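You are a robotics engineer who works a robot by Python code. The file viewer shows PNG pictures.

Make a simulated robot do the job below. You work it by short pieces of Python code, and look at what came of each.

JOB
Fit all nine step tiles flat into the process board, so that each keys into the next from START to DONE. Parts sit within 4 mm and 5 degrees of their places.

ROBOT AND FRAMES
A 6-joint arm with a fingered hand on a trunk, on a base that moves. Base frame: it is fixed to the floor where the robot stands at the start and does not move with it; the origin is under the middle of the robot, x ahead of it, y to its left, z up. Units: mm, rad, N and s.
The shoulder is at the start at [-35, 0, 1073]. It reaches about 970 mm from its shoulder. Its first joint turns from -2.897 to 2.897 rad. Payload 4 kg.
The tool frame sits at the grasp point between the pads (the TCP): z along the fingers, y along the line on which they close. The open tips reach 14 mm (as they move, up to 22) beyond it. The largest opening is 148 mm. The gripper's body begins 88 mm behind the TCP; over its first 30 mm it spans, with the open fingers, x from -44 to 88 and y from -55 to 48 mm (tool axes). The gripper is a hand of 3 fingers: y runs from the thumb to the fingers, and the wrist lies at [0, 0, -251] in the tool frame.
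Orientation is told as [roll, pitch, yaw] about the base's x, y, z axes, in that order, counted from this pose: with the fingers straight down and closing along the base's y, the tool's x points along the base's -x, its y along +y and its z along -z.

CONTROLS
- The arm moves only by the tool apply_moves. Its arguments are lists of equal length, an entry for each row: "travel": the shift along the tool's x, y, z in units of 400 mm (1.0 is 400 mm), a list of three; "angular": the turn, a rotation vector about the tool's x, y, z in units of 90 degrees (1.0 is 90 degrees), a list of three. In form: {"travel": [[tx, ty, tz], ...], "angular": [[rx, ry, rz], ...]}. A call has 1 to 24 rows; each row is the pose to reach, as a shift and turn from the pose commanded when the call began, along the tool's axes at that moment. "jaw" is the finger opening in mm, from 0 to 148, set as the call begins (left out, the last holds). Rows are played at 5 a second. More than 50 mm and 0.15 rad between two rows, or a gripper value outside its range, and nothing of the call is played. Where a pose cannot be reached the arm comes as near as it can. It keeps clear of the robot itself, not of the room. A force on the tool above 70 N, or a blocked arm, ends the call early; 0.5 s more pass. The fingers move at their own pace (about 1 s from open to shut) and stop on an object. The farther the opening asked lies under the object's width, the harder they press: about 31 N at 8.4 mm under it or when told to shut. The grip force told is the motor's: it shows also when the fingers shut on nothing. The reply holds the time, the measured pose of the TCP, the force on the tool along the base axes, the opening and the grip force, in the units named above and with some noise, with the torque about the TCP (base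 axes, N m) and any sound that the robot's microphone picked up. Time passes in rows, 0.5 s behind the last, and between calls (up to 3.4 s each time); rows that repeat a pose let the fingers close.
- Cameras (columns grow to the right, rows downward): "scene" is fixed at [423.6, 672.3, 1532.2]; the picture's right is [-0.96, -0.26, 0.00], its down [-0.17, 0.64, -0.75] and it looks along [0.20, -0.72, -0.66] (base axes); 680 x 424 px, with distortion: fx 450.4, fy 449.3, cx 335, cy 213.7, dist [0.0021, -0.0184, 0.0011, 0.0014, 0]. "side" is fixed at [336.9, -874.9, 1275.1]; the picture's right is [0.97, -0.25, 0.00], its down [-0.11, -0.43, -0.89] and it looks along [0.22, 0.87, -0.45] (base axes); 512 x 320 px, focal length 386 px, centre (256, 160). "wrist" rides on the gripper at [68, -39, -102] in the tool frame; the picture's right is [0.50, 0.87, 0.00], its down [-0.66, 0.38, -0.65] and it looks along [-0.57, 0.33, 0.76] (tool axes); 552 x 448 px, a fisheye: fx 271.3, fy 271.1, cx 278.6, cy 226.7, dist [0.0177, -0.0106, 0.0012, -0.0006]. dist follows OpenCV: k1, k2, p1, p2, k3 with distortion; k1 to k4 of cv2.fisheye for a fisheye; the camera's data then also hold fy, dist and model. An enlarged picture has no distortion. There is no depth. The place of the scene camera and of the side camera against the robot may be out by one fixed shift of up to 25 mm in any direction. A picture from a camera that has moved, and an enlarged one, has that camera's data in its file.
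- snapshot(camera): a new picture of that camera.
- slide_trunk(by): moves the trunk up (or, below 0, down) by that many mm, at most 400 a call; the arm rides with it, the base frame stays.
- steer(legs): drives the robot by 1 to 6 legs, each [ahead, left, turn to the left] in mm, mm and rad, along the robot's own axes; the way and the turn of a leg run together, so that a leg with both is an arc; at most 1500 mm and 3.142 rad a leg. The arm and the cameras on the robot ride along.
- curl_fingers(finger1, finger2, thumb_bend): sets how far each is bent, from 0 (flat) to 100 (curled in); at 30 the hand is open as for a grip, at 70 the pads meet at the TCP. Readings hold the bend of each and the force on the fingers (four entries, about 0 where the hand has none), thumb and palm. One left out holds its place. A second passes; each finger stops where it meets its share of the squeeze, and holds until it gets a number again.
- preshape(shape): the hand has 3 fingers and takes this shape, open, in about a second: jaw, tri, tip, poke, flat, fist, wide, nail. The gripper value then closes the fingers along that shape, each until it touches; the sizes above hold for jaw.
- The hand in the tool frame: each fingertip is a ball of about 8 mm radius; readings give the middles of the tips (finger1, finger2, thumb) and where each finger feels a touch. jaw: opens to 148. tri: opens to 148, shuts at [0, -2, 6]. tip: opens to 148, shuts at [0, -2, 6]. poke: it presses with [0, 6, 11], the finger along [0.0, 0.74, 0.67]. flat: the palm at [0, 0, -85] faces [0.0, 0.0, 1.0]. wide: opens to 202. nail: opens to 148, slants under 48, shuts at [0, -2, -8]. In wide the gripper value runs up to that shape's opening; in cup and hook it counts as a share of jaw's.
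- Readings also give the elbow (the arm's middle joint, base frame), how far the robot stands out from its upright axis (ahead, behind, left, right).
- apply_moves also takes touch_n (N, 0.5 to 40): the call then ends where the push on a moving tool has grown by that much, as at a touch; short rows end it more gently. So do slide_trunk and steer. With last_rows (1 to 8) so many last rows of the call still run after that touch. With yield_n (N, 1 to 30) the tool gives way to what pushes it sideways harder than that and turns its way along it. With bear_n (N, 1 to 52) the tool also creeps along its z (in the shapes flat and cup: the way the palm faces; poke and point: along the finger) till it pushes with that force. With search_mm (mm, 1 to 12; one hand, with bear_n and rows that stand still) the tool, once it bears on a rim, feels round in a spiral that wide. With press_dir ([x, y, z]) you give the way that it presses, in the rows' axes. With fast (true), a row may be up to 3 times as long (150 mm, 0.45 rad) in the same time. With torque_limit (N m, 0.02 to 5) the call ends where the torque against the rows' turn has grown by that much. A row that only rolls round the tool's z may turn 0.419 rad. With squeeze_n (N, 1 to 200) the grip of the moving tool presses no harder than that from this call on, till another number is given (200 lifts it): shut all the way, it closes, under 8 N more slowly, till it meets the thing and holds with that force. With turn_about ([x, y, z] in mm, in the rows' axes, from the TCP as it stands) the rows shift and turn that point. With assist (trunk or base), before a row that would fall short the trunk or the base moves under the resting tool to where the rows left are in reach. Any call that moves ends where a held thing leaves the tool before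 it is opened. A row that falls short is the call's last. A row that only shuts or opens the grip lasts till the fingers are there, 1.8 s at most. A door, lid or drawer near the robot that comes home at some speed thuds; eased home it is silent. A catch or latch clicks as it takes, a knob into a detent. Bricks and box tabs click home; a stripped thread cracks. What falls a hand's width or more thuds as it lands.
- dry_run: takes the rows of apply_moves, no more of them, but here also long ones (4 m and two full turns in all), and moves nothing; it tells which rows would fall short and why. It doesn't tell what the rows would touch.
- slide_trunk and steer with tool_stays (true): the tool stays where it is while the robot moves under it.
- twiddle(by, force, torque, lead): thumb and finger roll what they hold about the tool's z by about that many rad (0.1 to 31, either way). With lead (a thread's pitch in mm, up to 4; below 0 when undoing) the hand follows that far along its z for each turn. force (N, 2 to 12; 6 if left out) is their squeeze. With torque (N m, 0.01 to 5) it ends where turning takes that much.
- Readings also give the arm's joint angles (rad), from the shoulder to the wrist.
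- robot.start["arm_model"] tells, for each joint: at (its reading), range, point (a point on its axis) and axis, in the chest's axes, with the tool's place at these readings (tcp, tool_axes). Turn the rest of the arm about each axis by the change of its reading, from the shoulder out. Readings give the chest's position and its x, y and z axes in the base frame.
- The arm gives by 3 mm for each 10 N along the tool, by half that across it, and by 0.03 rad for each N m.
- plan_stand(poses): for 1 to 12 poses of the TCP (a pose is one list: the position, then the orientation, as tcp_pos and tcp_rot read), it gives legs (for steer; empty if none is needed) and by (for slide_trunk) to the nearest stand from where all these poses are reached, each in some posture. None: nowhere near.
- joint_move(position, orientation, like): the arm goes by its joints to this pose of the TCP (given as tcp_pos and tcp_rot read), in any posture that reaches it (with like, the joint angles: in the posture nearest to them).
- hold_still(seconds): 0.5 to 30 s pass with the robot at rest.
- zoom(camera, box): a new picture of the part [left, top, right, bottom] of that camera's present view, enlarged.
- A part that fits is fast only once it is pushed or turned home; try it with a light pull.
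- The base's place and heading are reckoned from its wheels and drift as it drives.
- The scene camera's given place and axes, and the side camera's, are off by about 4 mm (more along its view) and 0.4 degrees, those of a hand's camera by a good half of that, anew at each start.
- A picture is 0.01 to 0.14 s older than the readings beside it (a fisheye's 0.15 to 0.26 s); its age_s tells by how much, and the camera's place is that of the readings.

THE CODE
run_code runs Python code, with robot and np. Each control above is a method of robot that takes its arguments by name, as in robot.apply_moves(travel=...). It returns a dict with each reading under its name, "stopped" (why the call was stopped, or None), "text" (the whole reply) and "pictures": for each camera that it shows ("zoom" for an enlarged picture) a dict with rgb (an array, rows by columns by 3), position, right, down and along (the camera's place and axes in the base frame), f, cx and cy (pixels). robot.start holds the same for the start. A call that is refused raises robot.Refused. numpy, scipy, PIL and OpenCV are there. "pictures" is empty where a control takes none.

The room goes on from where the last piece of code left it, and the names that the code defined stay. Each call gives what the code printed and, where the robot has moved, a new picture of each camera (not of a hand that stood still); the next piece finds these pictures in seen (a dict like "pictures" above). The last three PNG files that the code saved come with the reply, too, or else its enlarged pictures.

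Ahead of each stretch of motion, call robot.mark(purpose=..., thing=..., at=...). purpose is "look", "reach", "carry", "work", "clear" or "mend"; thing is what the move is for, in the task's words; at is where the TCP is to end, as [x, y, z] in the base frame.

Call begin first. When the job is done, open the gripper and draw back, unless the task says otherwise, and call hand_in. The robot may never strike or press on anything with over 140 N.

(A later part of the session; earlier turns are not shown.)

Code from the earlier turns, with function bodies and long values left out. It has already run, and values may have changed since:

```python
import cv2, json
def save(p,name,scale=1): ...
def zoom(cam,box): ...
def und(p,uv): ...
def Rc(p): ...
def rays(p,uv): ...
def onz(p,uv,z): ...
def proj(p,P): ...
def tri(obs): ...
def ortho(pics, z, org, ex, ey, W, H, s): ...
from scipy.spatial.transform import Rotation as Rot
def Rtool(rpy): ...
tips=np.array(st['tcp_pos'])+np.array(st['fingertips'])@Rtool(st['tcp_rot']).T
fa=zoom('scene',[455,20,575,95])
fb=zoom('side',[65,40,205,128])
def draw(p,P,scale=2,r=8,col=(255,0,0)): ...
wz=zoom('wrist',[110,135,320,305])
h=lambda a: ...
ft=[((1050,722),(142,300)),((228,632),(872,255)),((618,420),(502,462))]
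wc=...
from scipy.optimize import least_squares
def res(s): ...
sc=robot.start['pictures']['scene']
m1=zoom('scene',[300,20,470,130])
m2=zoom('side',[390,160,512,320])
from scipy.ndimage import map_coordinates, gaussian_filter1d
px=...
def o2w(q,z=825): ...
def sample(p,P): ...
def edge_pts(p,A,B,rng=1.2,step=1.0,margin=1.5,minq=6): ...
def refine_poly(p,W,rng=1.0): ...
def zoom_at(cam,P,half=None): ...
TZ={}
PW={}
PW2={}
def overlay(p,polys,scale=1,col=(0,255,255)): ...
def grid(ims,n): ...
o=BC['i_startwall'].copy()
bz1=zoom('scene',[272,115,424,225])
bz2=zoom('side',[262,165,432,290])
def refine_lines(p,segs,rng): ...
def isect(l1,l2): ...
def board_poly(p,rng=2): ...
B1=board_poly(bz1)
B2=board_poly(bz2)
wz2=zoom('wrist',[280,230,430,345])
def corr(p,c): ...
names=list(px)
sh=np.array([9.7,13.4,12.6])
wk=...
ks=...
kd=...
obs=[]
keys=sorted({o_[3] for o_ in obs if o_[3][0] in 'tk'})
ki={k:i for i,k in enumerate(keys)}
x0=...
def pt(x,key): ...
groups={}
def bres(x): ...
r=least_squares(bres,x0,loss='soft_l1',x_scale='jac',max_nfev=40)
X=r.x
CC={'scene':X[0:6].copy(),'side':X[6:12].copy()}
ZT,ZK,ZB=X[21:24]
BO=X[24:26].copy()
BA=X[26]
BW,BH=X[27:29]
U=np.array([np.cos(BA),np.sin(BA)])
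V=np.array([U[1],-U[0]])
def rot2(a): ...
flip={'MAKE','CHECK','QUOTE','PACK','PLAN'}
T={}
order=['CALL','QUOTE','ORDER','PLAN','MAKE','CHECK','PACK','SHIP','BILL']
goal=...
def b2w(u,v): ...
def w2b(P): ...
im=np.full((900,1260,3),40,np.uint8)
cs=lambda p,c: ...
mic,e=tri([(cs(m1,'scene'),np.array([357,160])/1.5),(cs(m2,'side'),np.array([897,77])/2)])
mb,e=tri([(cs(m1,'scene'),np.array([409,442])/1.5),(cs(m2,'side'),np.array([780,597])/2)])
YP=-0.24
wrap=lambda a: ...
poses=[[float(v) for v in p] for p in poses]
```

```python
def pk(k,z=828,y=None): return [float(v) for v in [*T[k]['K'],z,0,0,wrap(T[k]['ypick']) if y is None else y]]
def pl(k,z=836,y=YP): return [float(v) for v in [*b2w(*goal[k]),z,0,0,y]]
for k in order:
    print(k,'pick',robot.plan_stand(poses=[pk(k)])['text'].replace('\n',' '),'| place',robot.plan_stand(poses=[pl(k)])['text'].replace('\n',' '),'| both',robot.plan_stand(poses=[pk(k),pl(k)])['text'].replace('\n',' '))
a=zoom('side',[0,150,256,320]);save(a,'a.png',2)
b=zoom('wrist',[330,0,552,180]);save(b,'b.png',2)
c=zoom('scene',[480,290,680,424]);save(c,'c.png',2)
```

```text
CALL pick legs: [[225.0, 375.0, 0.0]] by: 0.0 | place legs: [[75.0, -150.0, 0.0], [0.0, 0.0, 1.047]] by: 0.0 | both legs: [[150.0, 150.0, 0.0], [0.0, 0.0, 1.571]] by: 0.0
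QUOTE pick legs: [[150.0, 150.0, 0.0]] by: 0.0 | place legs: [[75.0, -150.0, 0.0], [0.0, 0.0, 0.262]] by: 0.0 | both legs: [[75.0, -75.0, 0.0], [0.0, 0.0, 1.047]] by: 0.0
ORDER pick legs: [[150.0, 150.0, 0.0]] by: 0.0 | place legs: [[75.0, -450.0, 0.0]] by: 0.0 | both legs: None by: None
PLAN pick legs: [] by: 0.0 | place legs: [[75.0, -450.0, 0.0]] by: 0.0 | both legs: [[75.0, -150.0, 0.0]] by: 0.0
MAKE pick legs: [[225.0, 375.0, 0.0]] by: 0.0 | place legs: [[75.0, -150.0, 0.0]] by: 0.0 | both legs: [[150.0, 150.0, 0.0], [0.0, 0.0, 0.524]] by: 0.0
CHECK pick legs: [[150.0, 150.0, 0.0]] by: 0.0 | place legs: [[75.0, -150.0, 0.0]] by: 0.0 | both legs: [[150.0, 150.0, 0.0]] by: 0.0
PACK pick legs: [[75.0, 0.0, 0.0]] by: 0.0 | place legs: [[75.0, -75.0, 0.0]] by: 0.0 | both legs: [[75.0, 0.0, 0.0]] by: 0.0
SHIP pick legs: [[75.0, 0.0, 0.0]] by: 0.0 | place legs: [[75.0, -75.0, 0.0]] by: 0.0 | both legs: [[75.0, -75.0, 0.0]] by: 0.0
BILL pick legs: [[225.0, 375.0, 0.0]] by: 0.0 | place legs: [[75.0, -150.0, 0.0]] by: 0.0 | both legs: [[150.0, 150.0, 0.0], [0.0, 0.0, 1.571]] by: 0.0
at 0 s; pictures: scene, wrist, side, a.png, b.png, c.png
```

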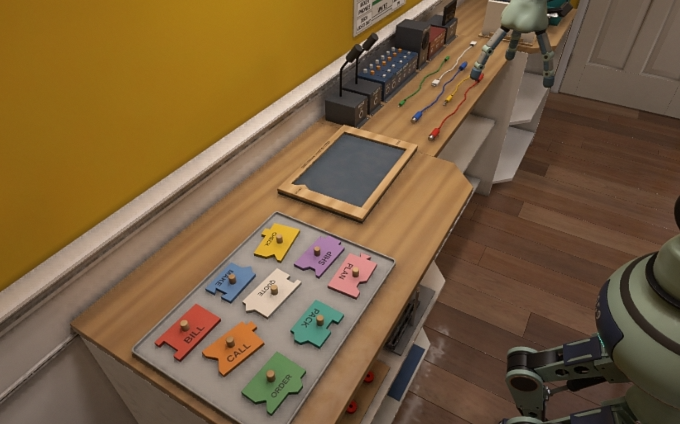

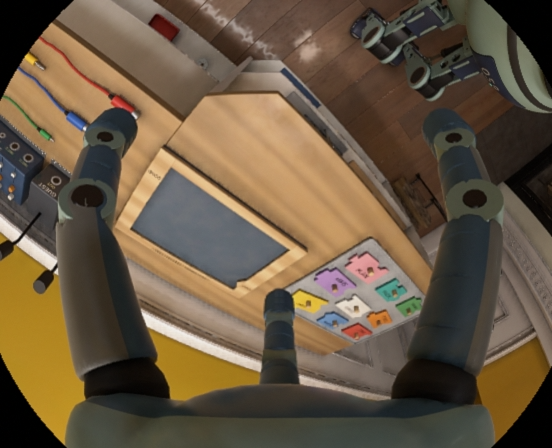

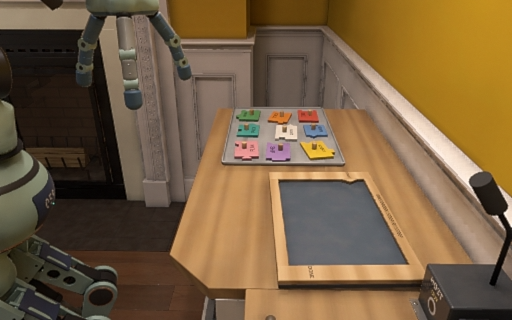

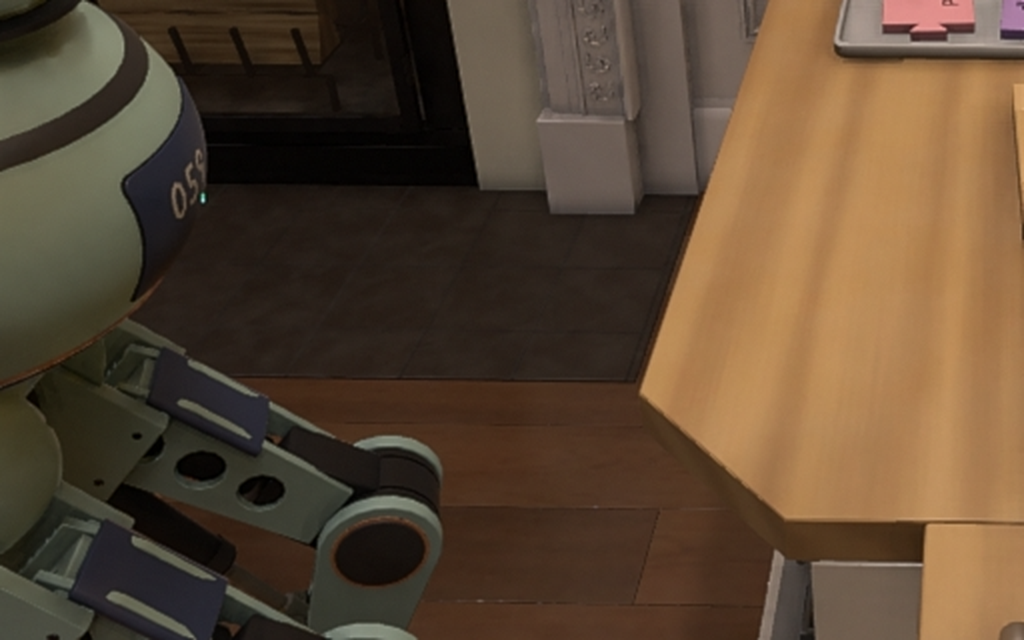

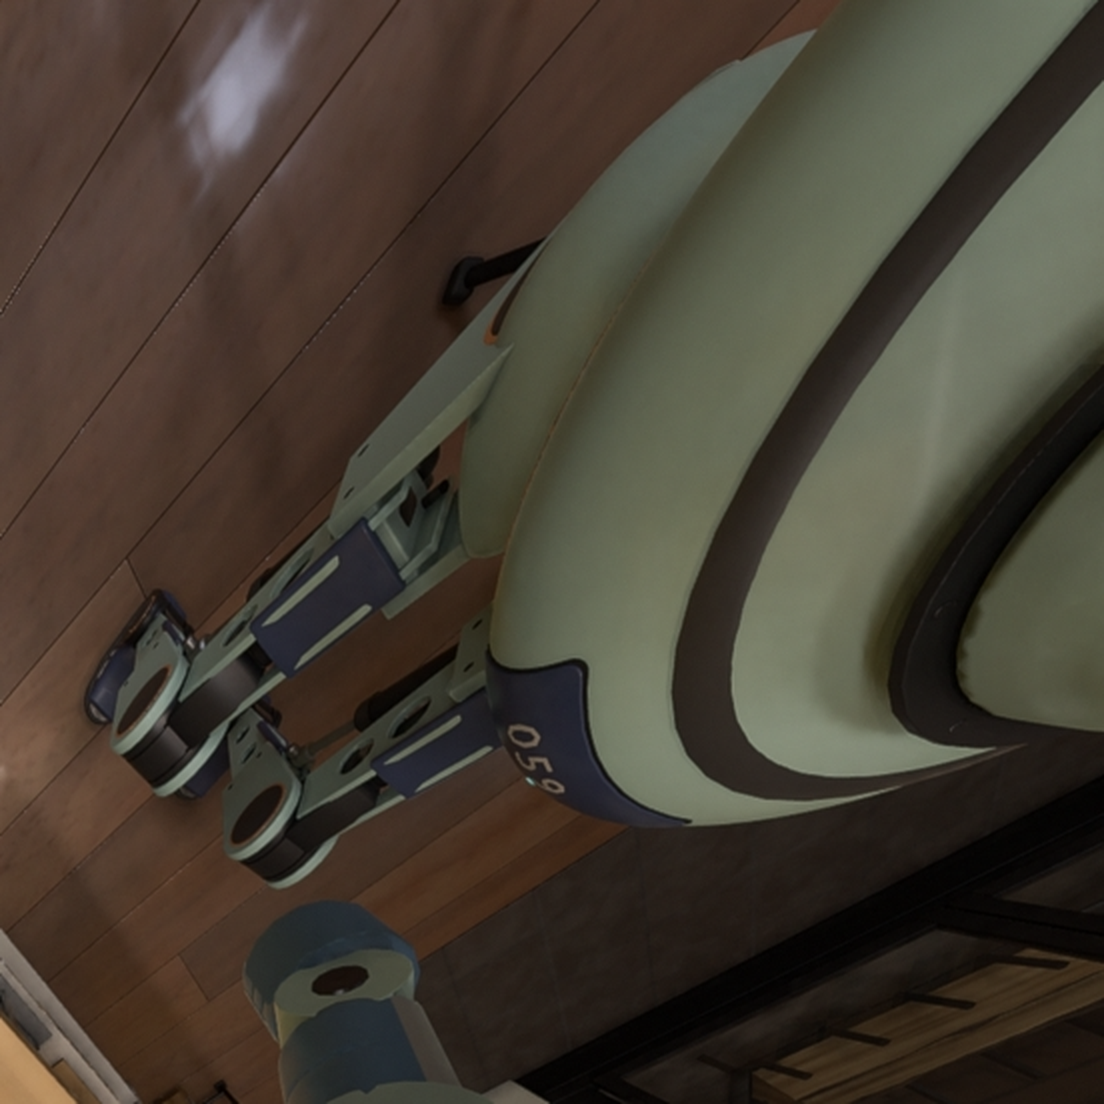

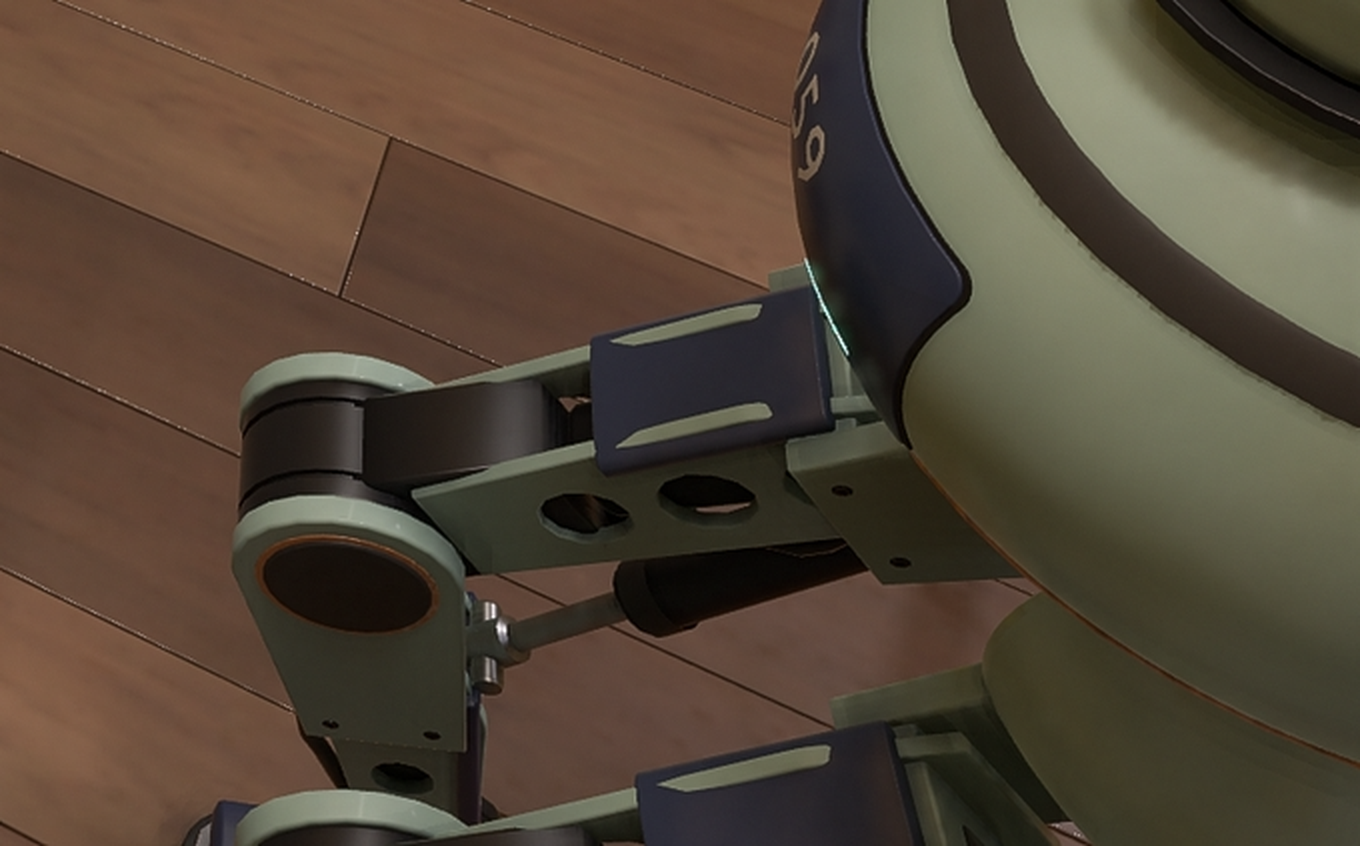

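```python
AM=robot.start['arm_model']
def fk_chest(q):
    R=np.eye(3);t=np.zeros(3);pts=[]
    for i in range(7):
        ax=np.array(AM['axis'][i]);p=np.array(AM['point'][i]);pts.append(R@p+t)
        if np.linalg.norm(ax)<.5: continue
        Ri=Rot.from_rotvec(ax/np.linalg.norm(ax)*(q[i]-AM['at'][i])).as_matrix()
        t=t+R@(p-Ri@p);R=R@Ri
    return R@np.array(AM['tcp'])+t,R@np.array(AM['tool_axes']).T,pts
for q4 in (0.035,.2,.3,.4,.5,.6,.8,1.0):
    q=list(AM['at']);q[3]=q4;_,_,P=fk_chest(q);print(q4,np.linalg.norm(P[5]-P[1]).round(1))
A_,B_,C_=cs(a,'side'),b,cs(c,'scene')
print('knee L/R', tri([(A_,h((379,552))),(B_,h((257,813)))]), tri([(C_,h((348,583))),(B_,h((142,700)))]))
print('R knee', onz(B_,h((142,700)),420))
print('stick',onz(B_,h((455,285)),0),onz(B_,h((455,285)),200))
print('foot',onz(B_,h((95,720)),30),onz(B_,h((160,592)),30))
print('chest light',tri([(A_,h((203,197))),(B_,h((532,783)))]))
d=zoom('wrist',[190,30,450,260]);save(d,'a.png',2)
e_=zoom('scene',[330,230,480,424]);save(e_,'b.png',2)
```

```text
0.035 721.3
0.2 724.1
0.3 723.3
0.4 720.8
0.5 716.5
0.6 710.4
0.8 692.9
1.0 668.5
knee L/R (array([ 88.10824438,  58.74951433, 371.76045215]), [np.float64(2.6228013823054757), np.float64(2.622801382305472)]) (array([  65.31684339, -119.26496978,  280.58958315]), [np.float64(0.24426921281777964), np.float64(0.2442692128177612)])
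R knee [[  89.58125362 -156.39530313  420.        ]]
stick [[-437.13985315    4.73084793    0.        ]] [[-327.61849149  -56.66490742  200.        ]]
foot [[ 76.11877169 -99.96078827  30.        ]] [[ -76.16439318 -116.12742587   30.        ]]
chest light (array([ 44.51792814,  22.2555663 , 737.84781025]), [np.float64(2.172726393696535), np.float64(2.1727263936966352)])
at 0 s; pictures: a.png, b.png
```

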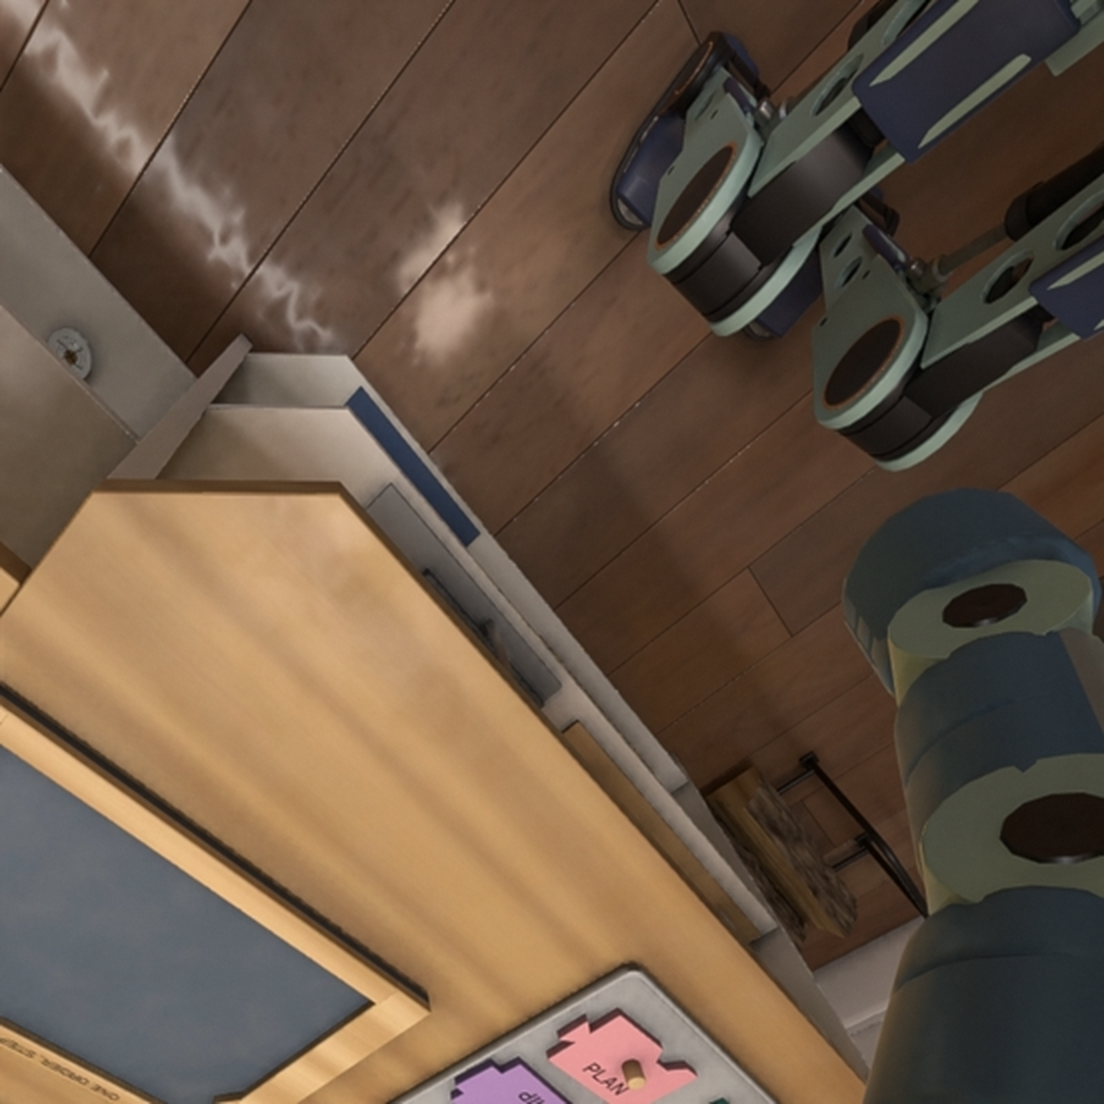

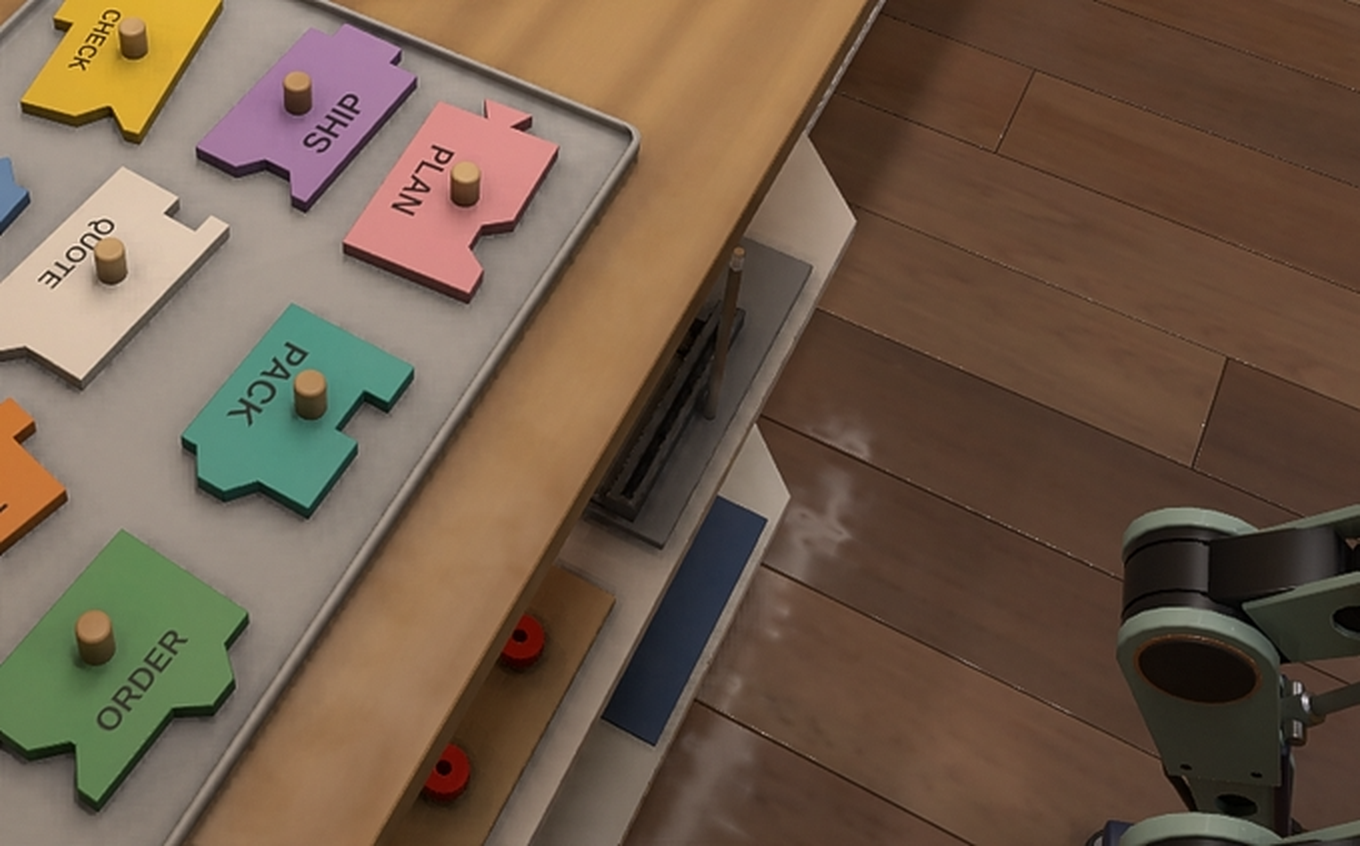

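```python
E_=cs(e_,'scene')
for a_,b_ in (((348,405),(856,222)),((348,356),(790,495)),((385,483),(811,264)),((361,387),(767,519))):
    P,er=tri([(d,h(a_)),(E_,h(b_))]);print(P.round(),w2b(P).round(),np.round(er,1))
P=onz(d,h((342,483)),804);print(P,w2b(P))
for u in (-300,-100,50):
  for v in (20,0,-20,-40,-60,-90):
    r=robot.plan_stand(poses=[[*map(float,b2w(u,v)),836.,0,0,YP]])
    print(u,v,r['legs'],r['by'],w2b(np.array(r['legs'][0][:2])).round() if r['legs'] else None)
```

```text
[ 328. -309.  438.] [217. 400.] [3.5 3.5]
[ 328. -306.   97.] [214. 400.] [3.4 3.4]
[ 357. -255.  449.] [157. 384.] [1.6 1.6]
[ 345. -278.   98.] [183. 390.] [2.4 2.4]
[[ 307.21887367 -324.18594552  804.        ]] [[236.82077804 415.89892087]]
-300 20 [[225.0, 375.0, 0.0]] 0.0 [-423.  661.]
-300 0 [[225.0, 375.0, 0.0], [0.0, 0.0, 1.047]] 0.0 [-423.  661.]
-300 -20 [[225.0, 375.0, 0.0], [0.0, 0.0, 1.571]] 0.0 [-423.  661.]
-300 -40 None None None
-300 -60 None None None
-300 -90 None None None
-100 20 [[150.0, 150.0, 0.0], [0.0, 0.0, 1.047]] 0.0 [-187.  681.]
-100 0 [[150.0, 150.0, 0.0], [0.0, 0.0, 1.571]] 0.0 [-187.  681.]
-100 -20 None None None
-100 -40 None None None
-100 -60 None None None
-100 -90 None None None
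50 20 [[75.0, -150.0, 0.0], [0.0, 0.0, 1.047]] 0.0 [122. 683.]
50 0 [[75.0, -150.0, 0.0], [0.0, 0.0, 1.571]] 0.0 [122. 683.]
50 -20 None None None
50 -40 None None None
50 -60 None None None
50 -90 None None None
at 0 s; pictures: scene, wrist, side
```

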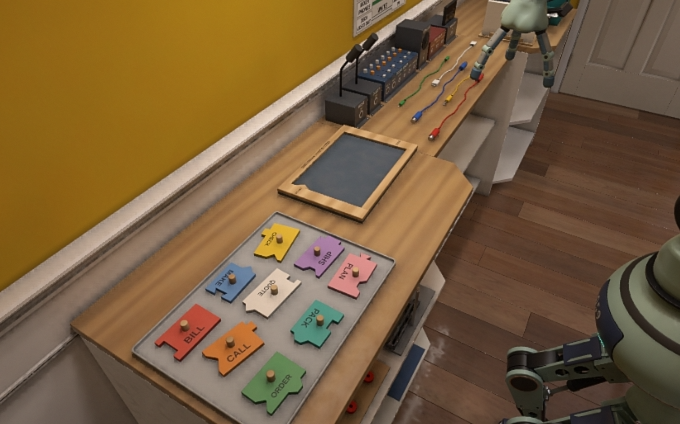

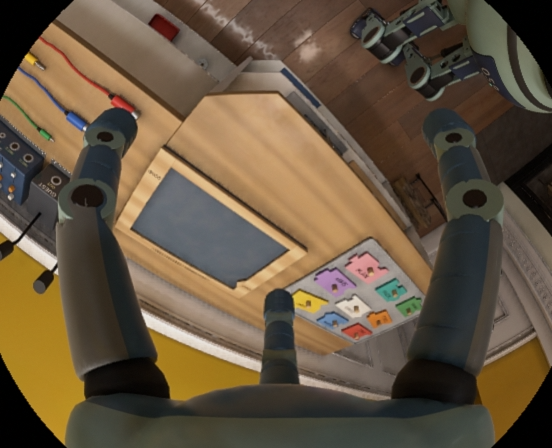

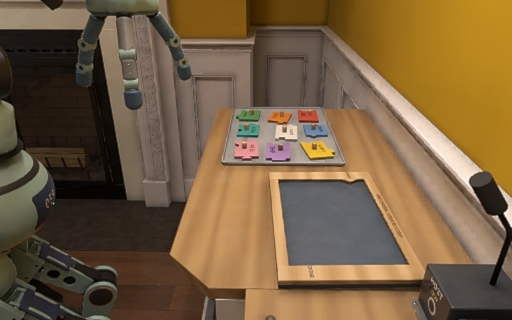

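```python
S=b2w(-70,615);hd=BA+np.pi/2
print(S,hd)
x,y,h0=robot.start['robot x, y, heading']
th=hd-0.0
leg=rot2(-th/2)@(S-np.array([0,0]))/np.sinc(th/2/np.pi)
print(leg,th)
robot.mark(purpose='reach',thing='CALL tile',at=[float(T['CALL']['K'][0]),float(T['CALL']['K'][1]),828.])
r=robot.steer(legs=[[float(leg[0]),float(leg[1]),float(th)]])
print(r['text']); last=r
```

```text
[186.32829945  21.01790529] -0.23875972665926337
[182.93318685  43.1618113 ] -0.23875972665926337
t: 6.0
tcp_pos: [374.3, -359.3, 1116.5]
tcp_rot: [0.0, -0.001, -0.19]
wrist_force: [0.5, 0.9, 0.0]
torque: [-0.03, 0.0, -0.02]
opening: 148.0
grip_force: 0.1
shape: jaw
bend: [30.0, 30.0, 30.0]
finger forces: [0.0, 0.1, 0.1, 0.0, 0.0, 0.0]
fingertips: [[70.8, 40.9, 6.2], [-70.7, 40.7, 6.1], [0.1, -81.8, 6.1]]
joint angles: [0.866, 0.127, 0.0, 1.611, 0.134, 1.295, -2.466]
elbow: [208.1, -61.1, 1424.3]
trunk travel left (down, up): [-225.0, 92.0]
robot x, y, heading: [141.0, 21.0, -0.193]
stands out: [382.0, 302.0, 354.0, 420.0]
chest position: [79.5, 32.0, 1076.3]
chest axes: [[0.968, -0.1858, -0.1686], [0.1885, 0.9821, 0.0], [0.1656, -0.0318, 0.9857]]
stops so far: 1
stopped in leg 1: the robot was blocked (the scanner: something stands in the base's way); the commanded pose is now the measured one
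at 6 s; pictures: scene, wrist, side
```

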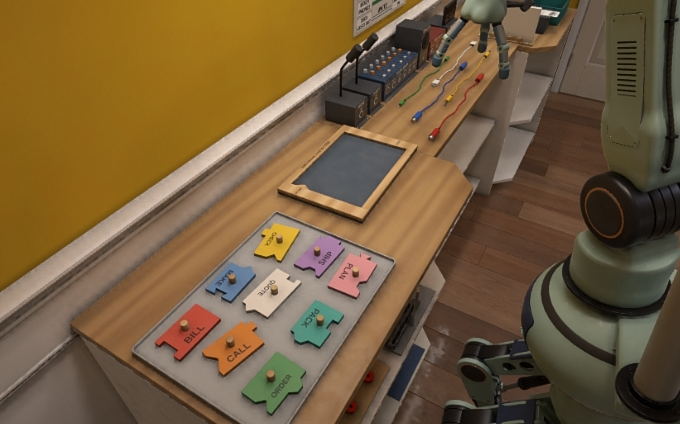

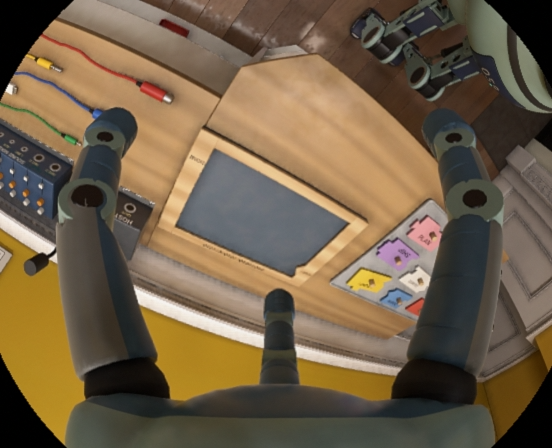

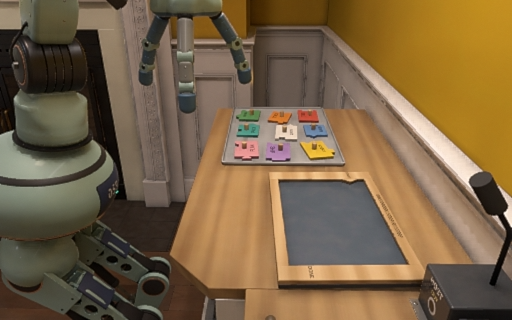

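```python
def rows_from(cp,cR,P,Y):
    tr=[];an=[]
    for p,y in zip(P,Y):
        Rt=Rtool([0,0,y]) if np.isscalar(y) else y
        tr.append((cR.T@(np.array(p)-cp)/400).tolist())
        an.append((Rot.from_matrix(cR.T@Rt).as_rotvec()/(np.pi/2)).tolist())
    return tr,an
cp=np.array(last['tcp_pos']);cR=Rtool(last['tcp_rot'])
for u,v in ((143,27),(180,27),(200,27),(215,27),(242,27),(-420,63),(-454,63)):
    tr,an=rows_from(cp,cR,[[*b2w(u,v),900],[*b2w(u,v),836]],[YP,YP])
    print(u,v,np.hypot(u+68,v-694.5).round(),robot.dry_run(travel=tr,angular=an)['text'].replace('\n',' | '))
w1=zoom('wrist',[150,110,380,300]);w2=zoom('wrist',[320,190,460,330])
BP=lambda:np.array([[*b2w(u,v),ZB] for u,v in ((0,0),(BW,0),(BW,BH),(0,BH),(0,52),(12,32.9),(0,14))])
def tile_poly(k,K=None,ang=None,z=None):
    K=T[k]['K'] if K is None else K;ang=T[k]['ang'] if ang is None else ang
    return np.c_[K+T[k]['loc']@rot2(ang).T,np.full(len(T[k]['loc']),ZT if z is None else z)]
save(overlay(w1,[BP()],2),'a.png');save(overlay(w2,[tile_poly(k) for k in order],2),'b.png')
```

```text
143 27 700.0 every row is in reach | fingertips at the last pose, as now bent (base frame): [[648.0, -268.0, 830.0], [786.0, -302.0, 829.0], [688.0, -405.0, 830.0]]
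180 27 712.0 every row is in reach | fingertips at the last pose, as now bent (base frame): [[639.0, -304.0, 830.0], [777.0, -338.0, 829.0], [679.0, -441.0, 830.0]]
200 27 719.0 every row is in reach | fingertips at the last pose, as now bent (base frame): [[634.0, -324.0, 830.0], [772.0, -357.0, 829.0], [674.0, -460.0, 830.0]]
215 27 725.0 every row is in reach | fingertips at the last pose, as now bent (base frame): [[631.0, -338.0, 830.0], [769.0, -372.0, 829.0], [671.0, -475.0, 830.0]]
242 27 736.0 would fall short: row 1, 2 (row 1: the arm is stretched; short by 14.0 mm and 0.0 rad; the last pose is in reach with the trunk moved by 50.0 mm; with assist the robot looks for a place from which the rows are in reach) | fingertips at the last pose, as now bent (base frame): [[625.0, -364.0, 830.0], [762.0, -398.0, 829.0], [664.0, -501.0, 830.0]]
-420 63 723.0 would fall short: row 1, 2 (row 1: the arm is stretched; short by 10.0 mm and 0.0 rad; the last pose is in reach with the trunk moved by 50.0 mm; with assist the robot looks for a place from which the rows are in reach) | fingertips at the last pose, as now bent (base frame): [[746.0, 287.0, 830.0], [884.0, 254.0, 829.0], [786.0, 151.0, 830.0]]
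-454 63 740.0 would fall short: row 1, 2 (row 1: the arm is stretched; short by 33.0 mm and 0.0 rad; no clear posture reaches the last pose from here; it does with the base 100.0 mm ahead and 0.0 to the left; it does with the tool turned by [0.279, -0.454, 0.0] rad about the base axes; with assist the robot looks for a place from which the rows are in reach) | fingertips at the last pose, as now bent (base frame): [[754.0, 320.0, 830.0], [892.0, 287.0, 829.0], [794.0, 184.0, 830.0]]
at 6 s; pictures: scene, wrist, side, a.png, b.png
```

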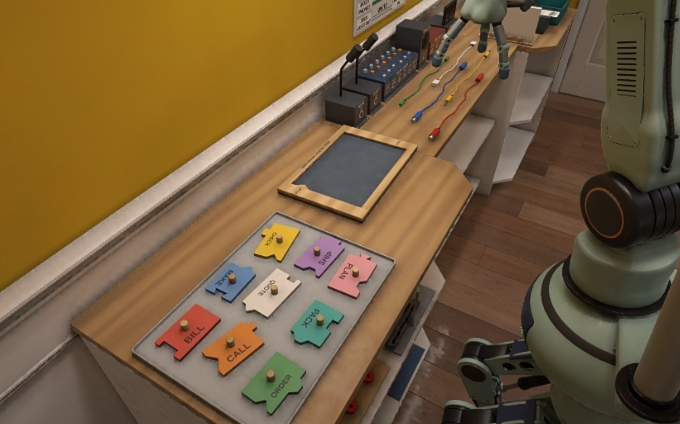

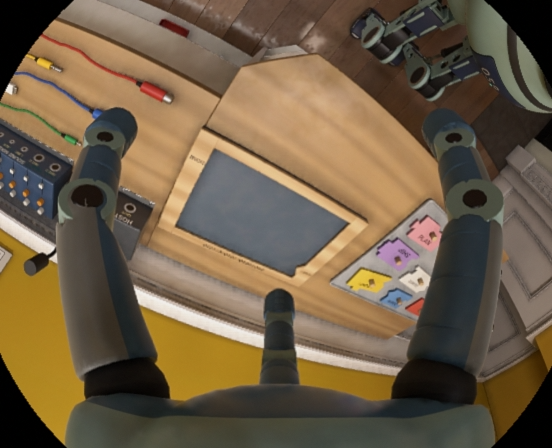

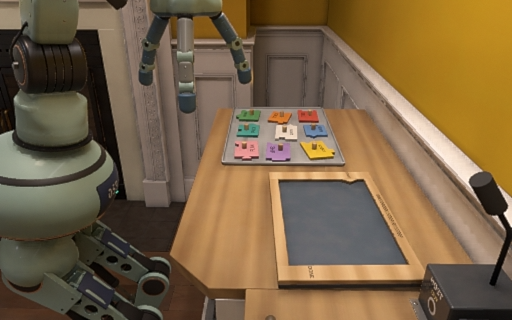

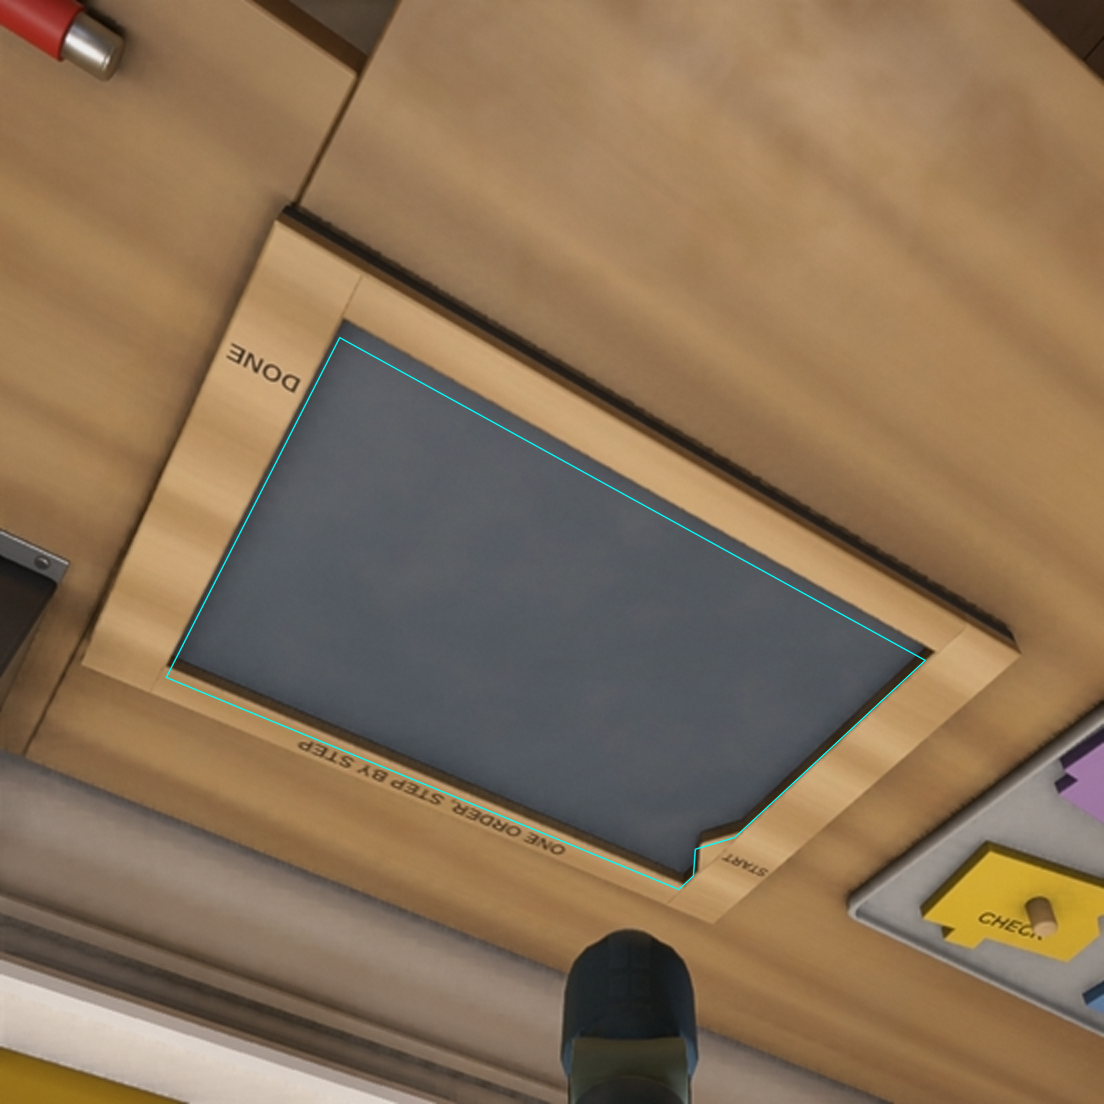

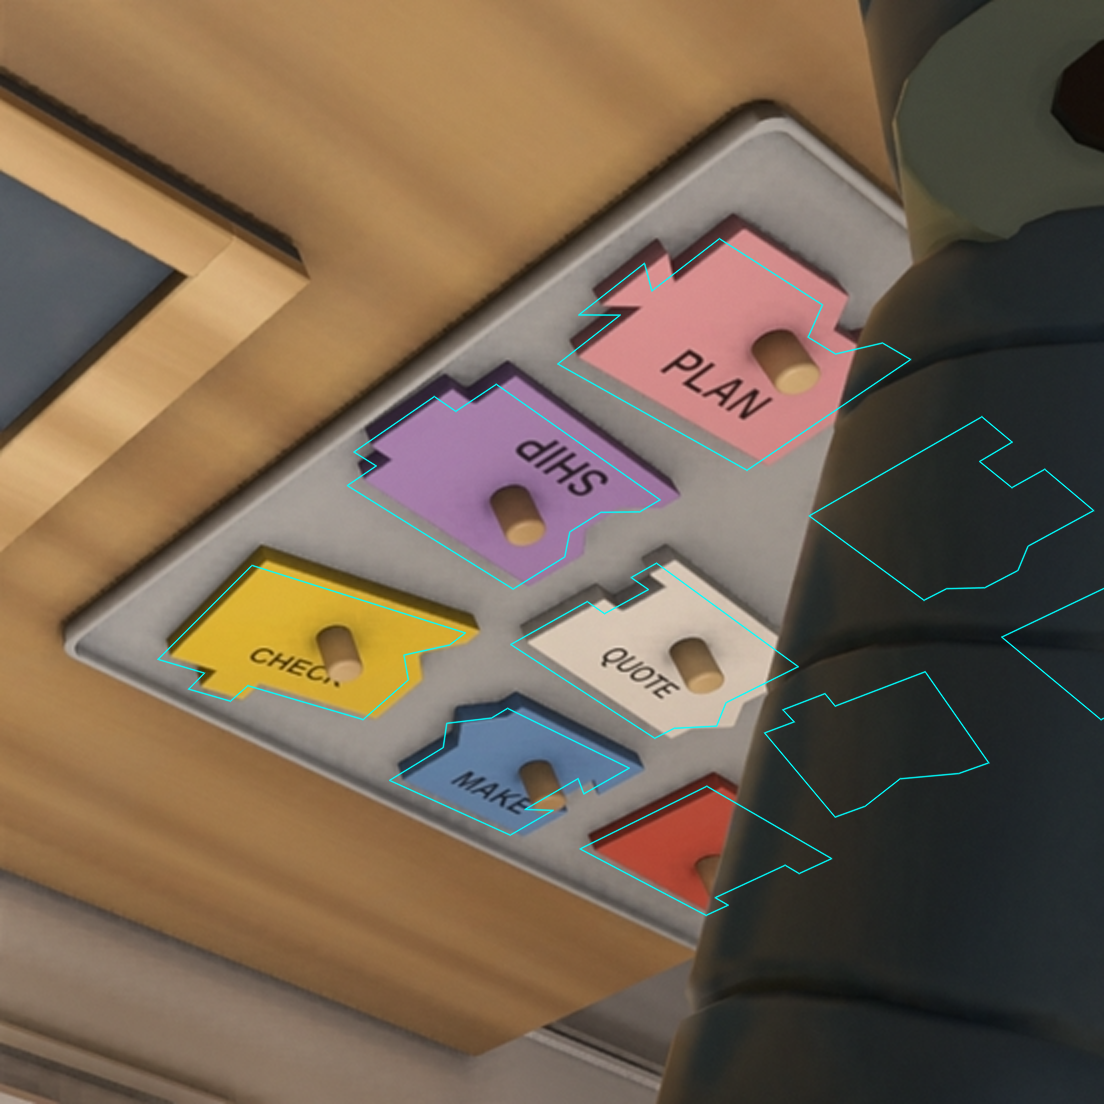

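```python
shd=np.array(last['chest position'])+30*np.array(last['chest axes'][0]);print(shd,w2b(shd))
su,sv=w2b(shd)
for tgt in ((242,27),(-454,63),(su,0)):
  dv=np.array(tgt)-[su,sv];dv/=np.linalg.norm(dv)
  for D in (715,722,728,734,740,746,752,760):
    u,v=np.array([su,sv])+dv*D
    tr,an=rows_from(cp,cR,[[*b2w(u,v),836]],[YP])
    print(np.round(tgt),D,robot.dry_run(travel=tr,angular=an)['text'].split('\n')[0][:170])
```

```text
[ 108.54    26.426 1071.242] [-56.85792271 691.86060645]
[242  27] 715 every row is in reach
[242  27] 722 every row is in reach
[242  27] 728 would fall short: row 1 (row 1: the arm is stretched; short by 8.0 mm and 0.0 rad; the last pose is in reach with the trunk moved by 50.0 mm; with assist the robot looks 
[242  27] 734 would fall short: row 1 (row 1: the arm is stretched; short by 17.0 mm and 0.0 rad; no clear posture reaches the last pose from here; it does with the base 100.0 mm ahead
[242  27] 740 would fall short: row 1 (row 1: the arm is stretched; short by 26.0 mm and 0.0 rad; no clear posture reaches the last pose from here; it does with the base 100.0 mm ahead
[242  27] 746 would fall short: row 1 (row 1: the arm is stretched; short by 34.0 mm and 0.0 rad; no clear posture reaches the last pose from here; it does with the base 100.0 mm ahead
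[242  27] 752 would fall short: row 1 (row 1: the arm is stretched; short by 43.0 mm and 0.0 rad; no clear posture reaches the last pose from here; it does with the base 100.0 mm ahead
[242  27] 760 would fall short: row 1 (row 1: the arm is stretched; short by 54.0 mm and 0.0 rad; no clear posture reaches the last pose from here; it does with the base 100.0 mm ahead
[-454   63] 715 every row is in reach
[-454   63] 722 every row is in reach
[-454   63] 728 would fall short: row 1 (row 1: the arm is stretched; short by 7.0 mm and 0.0 rad; the last pose is in reach with the trunk moved by 50.0 mm; with assist the robot looks 
[-454   63] 734 would fall short: row 1 (row 1: the arm is stretched; short by 15.0 mm and 0.0 rad; no clear posture reaches the last pose from here; it does with the base 100.0 mm ahead
[-454   63] 740 would fall short: row 1 (row 1: the arm is stretched; short by 23.0 mm and 0.0 rad; no clear posture reaches the last pose from here; it does with the base 100.0 mm ahead
[-454   63] 746 would fall short: row 1 (row 1: the arm is stretched; short by 31.0 mm and 0.0 rad; no clear posture reaches the last pose from here; it does with the base 100.0 mm ahead
[-454   63] 752 would fall short: row 1 (row 1: the arm is stretched; short by 38.0 mm and 0.0 rad; no clear posture reaches the last pose from here; it does with the base 100.0 mm ahead
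[-454   63] 760 would fall short: row 1 (row 1: the arm is stretched; short by 50.0 mm and 0.0 rad; no clear posture reaches the last pose from here; it does with the base 71.0 mm ahead 
[-57.   0.] 715 every row is in reach
[-57.   0.] 722 every row is in reach
[-57.   0.] 728 would fall short: row 1 (row 1: the arm is stretched; short by 6.0 mm and 0.0 rad; the last pose is in reach with the trunk moved by 50.0 mm; with assist the robot looks 
[-57.   0.] 734 would fall short: row 1 (row 1: the arm is stretched; short by 14.0 mm and 0.0 rad; the last pose is in reach with the trunk moved by 50.0 mm; with assist the robot looks
[-57.   0.] 740 would fall short: row 1 (row 1: the arm is stretched; short by 24.0 mm and 0.0 rad; no clear posture reaches the last pose from here; it does with the base 100.0 mm ahead
[-57.   0.] 746 would fall short: row 1 (row 1: the arm is stretched; short by 33.0 mm and 0.0 rad; no clear posture reaches the last pose from here; it does with the base 100.0 mm ahead
[-57.   0.] 752 would fall short: row 1 (row 1: the arm is stretched; short by 42.0 mm and 0.0 rad; no clear posture reaches the last pose from here; it does with the base 100.0 mm ahead
[-57.   0.] 760 would fall short: row 1 (row 1: the arm is stretched; short by 53.0 mm and 0.0 rad; no clear posture reaches the last pose from here; it does with the base 100.0 mm ahead
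at 6 s; pictures: scene, wrist, side
```

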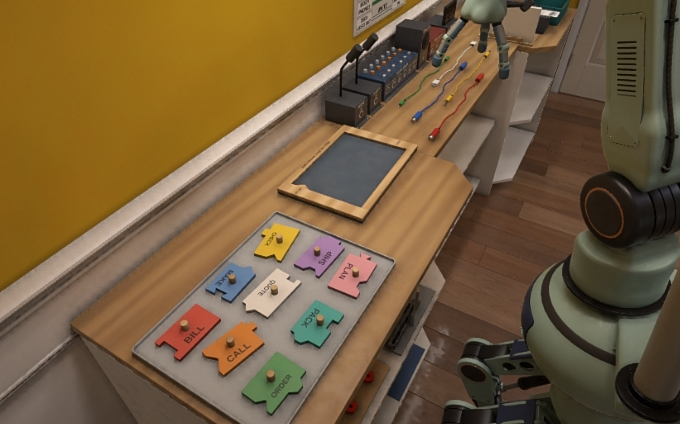

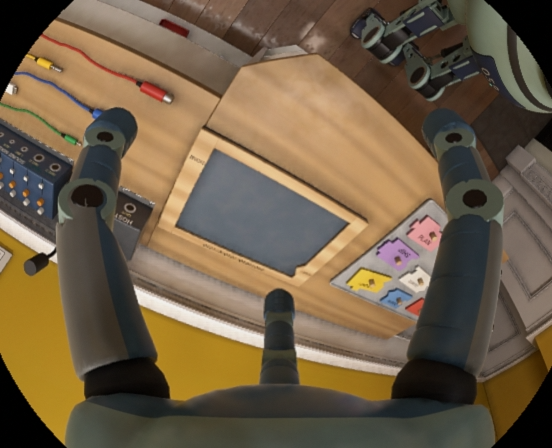

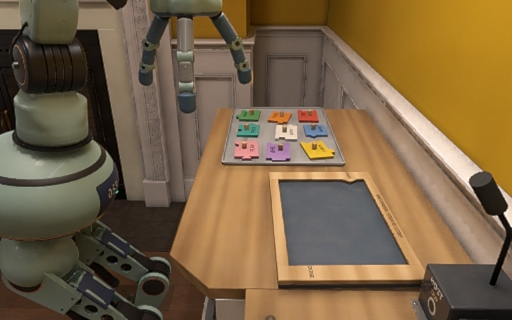

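```python
COL={}
for k in order:
    P=np.c_[T[k]['K']+np.array([[25,15],[-22,18],[30,-28],[-25,-31]])@rot2(T[k]['ang']).T,np.full(4,ZT)]
    COL[k]=np.median(sample(cs(TZ[k][0],'scene'),P),0)
COL['rim']=np.array([200.,155,100])
print({k:v.round() for k,v in COL.items()})
def poly_samples(W,inward_left=None,step=1.5,margin=1.5,hole=False):
    # W: n x 2 ; returns points and outward normals (outward = away from the material)
    A=0.5*np.sum(W[:,0]*np.roll(W[:,1],-1)-np.roll(W[:,0],-1)*W[:,1]);sg=np.sign(A)*(-1 if hole else 1)
    P=[];N=[];I=[]
    for i in range(len(W)):
        a,b=W[i],W[(i+1)%len(W)];L=np.linalg.norm(b-a);t=(b-a)/L;n=sg*np.array([t[1],-t[0]])
        for s in np.arange(margin,L-margin,step): P.append(a+s*t);N.append(n);I.append(i)
    return np.array(P),np.array(N),np.array(I)
def find_edges(p,P,N,col,rng,ctol=0.13,minq=8):
    # P,N 3D; returns pixel of the edge, mask
    d=np.linspace(-rng-.9,rng+.9,int((2*rng+1.8)/0.1)+1)
    Tn=np.cross(N,[0,0,1.])
    Q=P[:,None]+d[None,:,None]*N[:,None]
    I=np.mean([sample(p,Q+Tn[:,None]*k) for k in(-.4,0,.4)],0)
    ok=~np.isnan(I).any((1,2));I=np.nan_to_num(I)
    ok&=((P-p['position'])@p['along']>5)
    g=np.linalg.norm(gaussian_filter1d(I,2,axis=1,order=1),axis=2)*10
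    ins=np.roll(I,7,axis=1);ins2=np.roll(I,5,axis=1);out=np.roll(I,-6,axis=1)
    nrm=np.linalg.norm(ins,axis=2)+1e-6
    ca=np.arccos(np.clip(ins@col/nrm/np.linalg.norm(col),-1,1))
    good=(ca<ctol)&(nrm>0.5*np.linalg.norm(col))&(g>minq)&(g>=np.roll(g,1,1))&(g>=np.roll(g,-1,1))
    good[:,:8]=False;good[:,-8:]=False
    sco=np.where(good,g*np.exp(-(d/(rng*1.5))**2),0)
    i=sco.argmax(1);ok&=sco.max(1)>0
    j=np.arange(len(P));i=np.clip(i,1,len(d)-2)
    den=g[j,i-1]-2*g[j,i]+g[j,i+1];sub=np.clip(0.5*(g[j,i-1]-g[j,i+1])/np.where(np.abs(den)<1e-6,-1,den),-.5,.5)
    dd=d[i]+sub*(d[1]-d[0])
    return proj(p,P+dd[:,None]*N),ok
def fit(model,x0,rngs=(6,3,1.5,.8),prior=None,fs=0.7,verbose=False):
    # model(x) -> list of (pic, P, N, colour)
    x=np.array(x0,float)
    for rg in rngs:
        M=model(x);ob=[]
        for p,P,N,col in M:
            uv,ok=find_edges(p,P,N,col,rg)
            t=proj(p,P+np.cross(N,[0,0,1.])*.5)-proj(p,P);t/=np.linalg.norm(t,axis=1)[:,None]+1e-12
            n=np.c_[t[:,1],-t[:,0]]
            sc_=np.linalg.norm(P-p['position'],axis=1)/p['f']  # mm per px
            ob.append((uv,ok,n,sc_))
        def rs(x):
            out=[(np.sum((proj(p,P[ok])-uv[ok])*n[ok],1)*s[ok]) for (p,P,N,c),(uv,ok,n,s) in zip(model(x),ob)]
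            if prior is not None: out.append(prior(x))
            return np.concatenate(out)
        r=least_squares(rs,x,loss='cauchy',f_scale=max(0.12,rg*0.2),x_scale='jac');x=r.x
    info=dict(n=[int(o_[1].sum()) for o_ in ob],med=float(np.median(np.abs(r.fun))),inl=float(np.mean(np.abs(r.fun)<.3)),ob=ob)
    return x,info
for k in order: T[k]['smp']=poly_samples(T[k]['loc'])[:2]
def tile_model(k,pose):
    # pose: x,y,z,ang,(rx,ry)
    P,N=T[k]['smp'];R=Rot.from_rotvec([0,0,pose[3]]).as_matrix()
    if len(pose)>4: R=Rot.from_rotvec([pose[4],pose[5],0]).as_matrix()@R
    return np.c_[P,np.zeros(len(P))]@R.T+pose[:3],np.c_[N,np.zeros(len(P))]@R.T
_P,_N,_=poly_samples(BP()[:,:2],hole=True,step=2.5)
RIM=(np.c_[_P,np.full(len(_P),ZB)],np.c_[_N,np.zeros(len(_P))])
for k in order: T[k]['pose']=np.r_[T[k]['K'],ZT,T[k]['ang']];T[k]['where']='tray'
def corr_at(p,c,piv):
    q=corr(p,np.r_[0,0,0,c[3:6]]);R=Rot.from_rotvec(c[3:6]).as_matrix()
    q['position']=R@(np.asarray(p['position'])-piv)+piv+c[:3];return q
for p in (w1,w2): p['_f']=p['rgb'].astype(np.float32)
piv=np.array(w1['position'])
def mdl(x):
    a,b=corr_at(w1,x,piv),corr_at(w2,x,piv)
    return [(a,*RIM,COL['rim'])]+[(b,*tile_model(k,T[k]['pose']),COL[k]) for k in ('PLAN','SHIP','CHECK','QUOTE','MAKE')]
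x,info=fit(mdl,[6,-4,0,0,0,0],(6,4,2,1.2,.8));print(x.round(4),info['n'],info['med'],info['inl'])
save(overlay(corr_at(w1,x,piv),[BP()],2),'a.png');save(overlay(corr_at(w2,x,piv),[tile_poly(k) for k in order],2),'b.png')
```

```text
{'CALL': array([193., 112.,  51.], dtype=float32), 'QUOTE': array([216., 193., 172.], dtype=float32), 'ORDER': array([ 96., 130.,  81.], dtype=float32), 'PLAN': array([215., 139., 135.], dtype=float32), 'MAKE': array([101., 124., 152.], dtype=float32), 'CHECK': array([216., 169.,  50.], dtype=float32), 'PACK': array([ 85., 144., 126.], dtype=float32), 'SHIP': array([164., 122., 158.], dtype=float32), 'BILL': array([179.,  72.,  55.], dtype=float32), 'rim': array([200., 155., 100.])}
[ 9.3468e+00  1.2493e+00 -2.3793e+00 -4.9000e-03  3.0000e-04  2.5000e-03] [388, 198, 218, 157, 202, 199] 0.1076364306980672 0.8604992657856094
at 6 s; pictures: a.png, b.png
```

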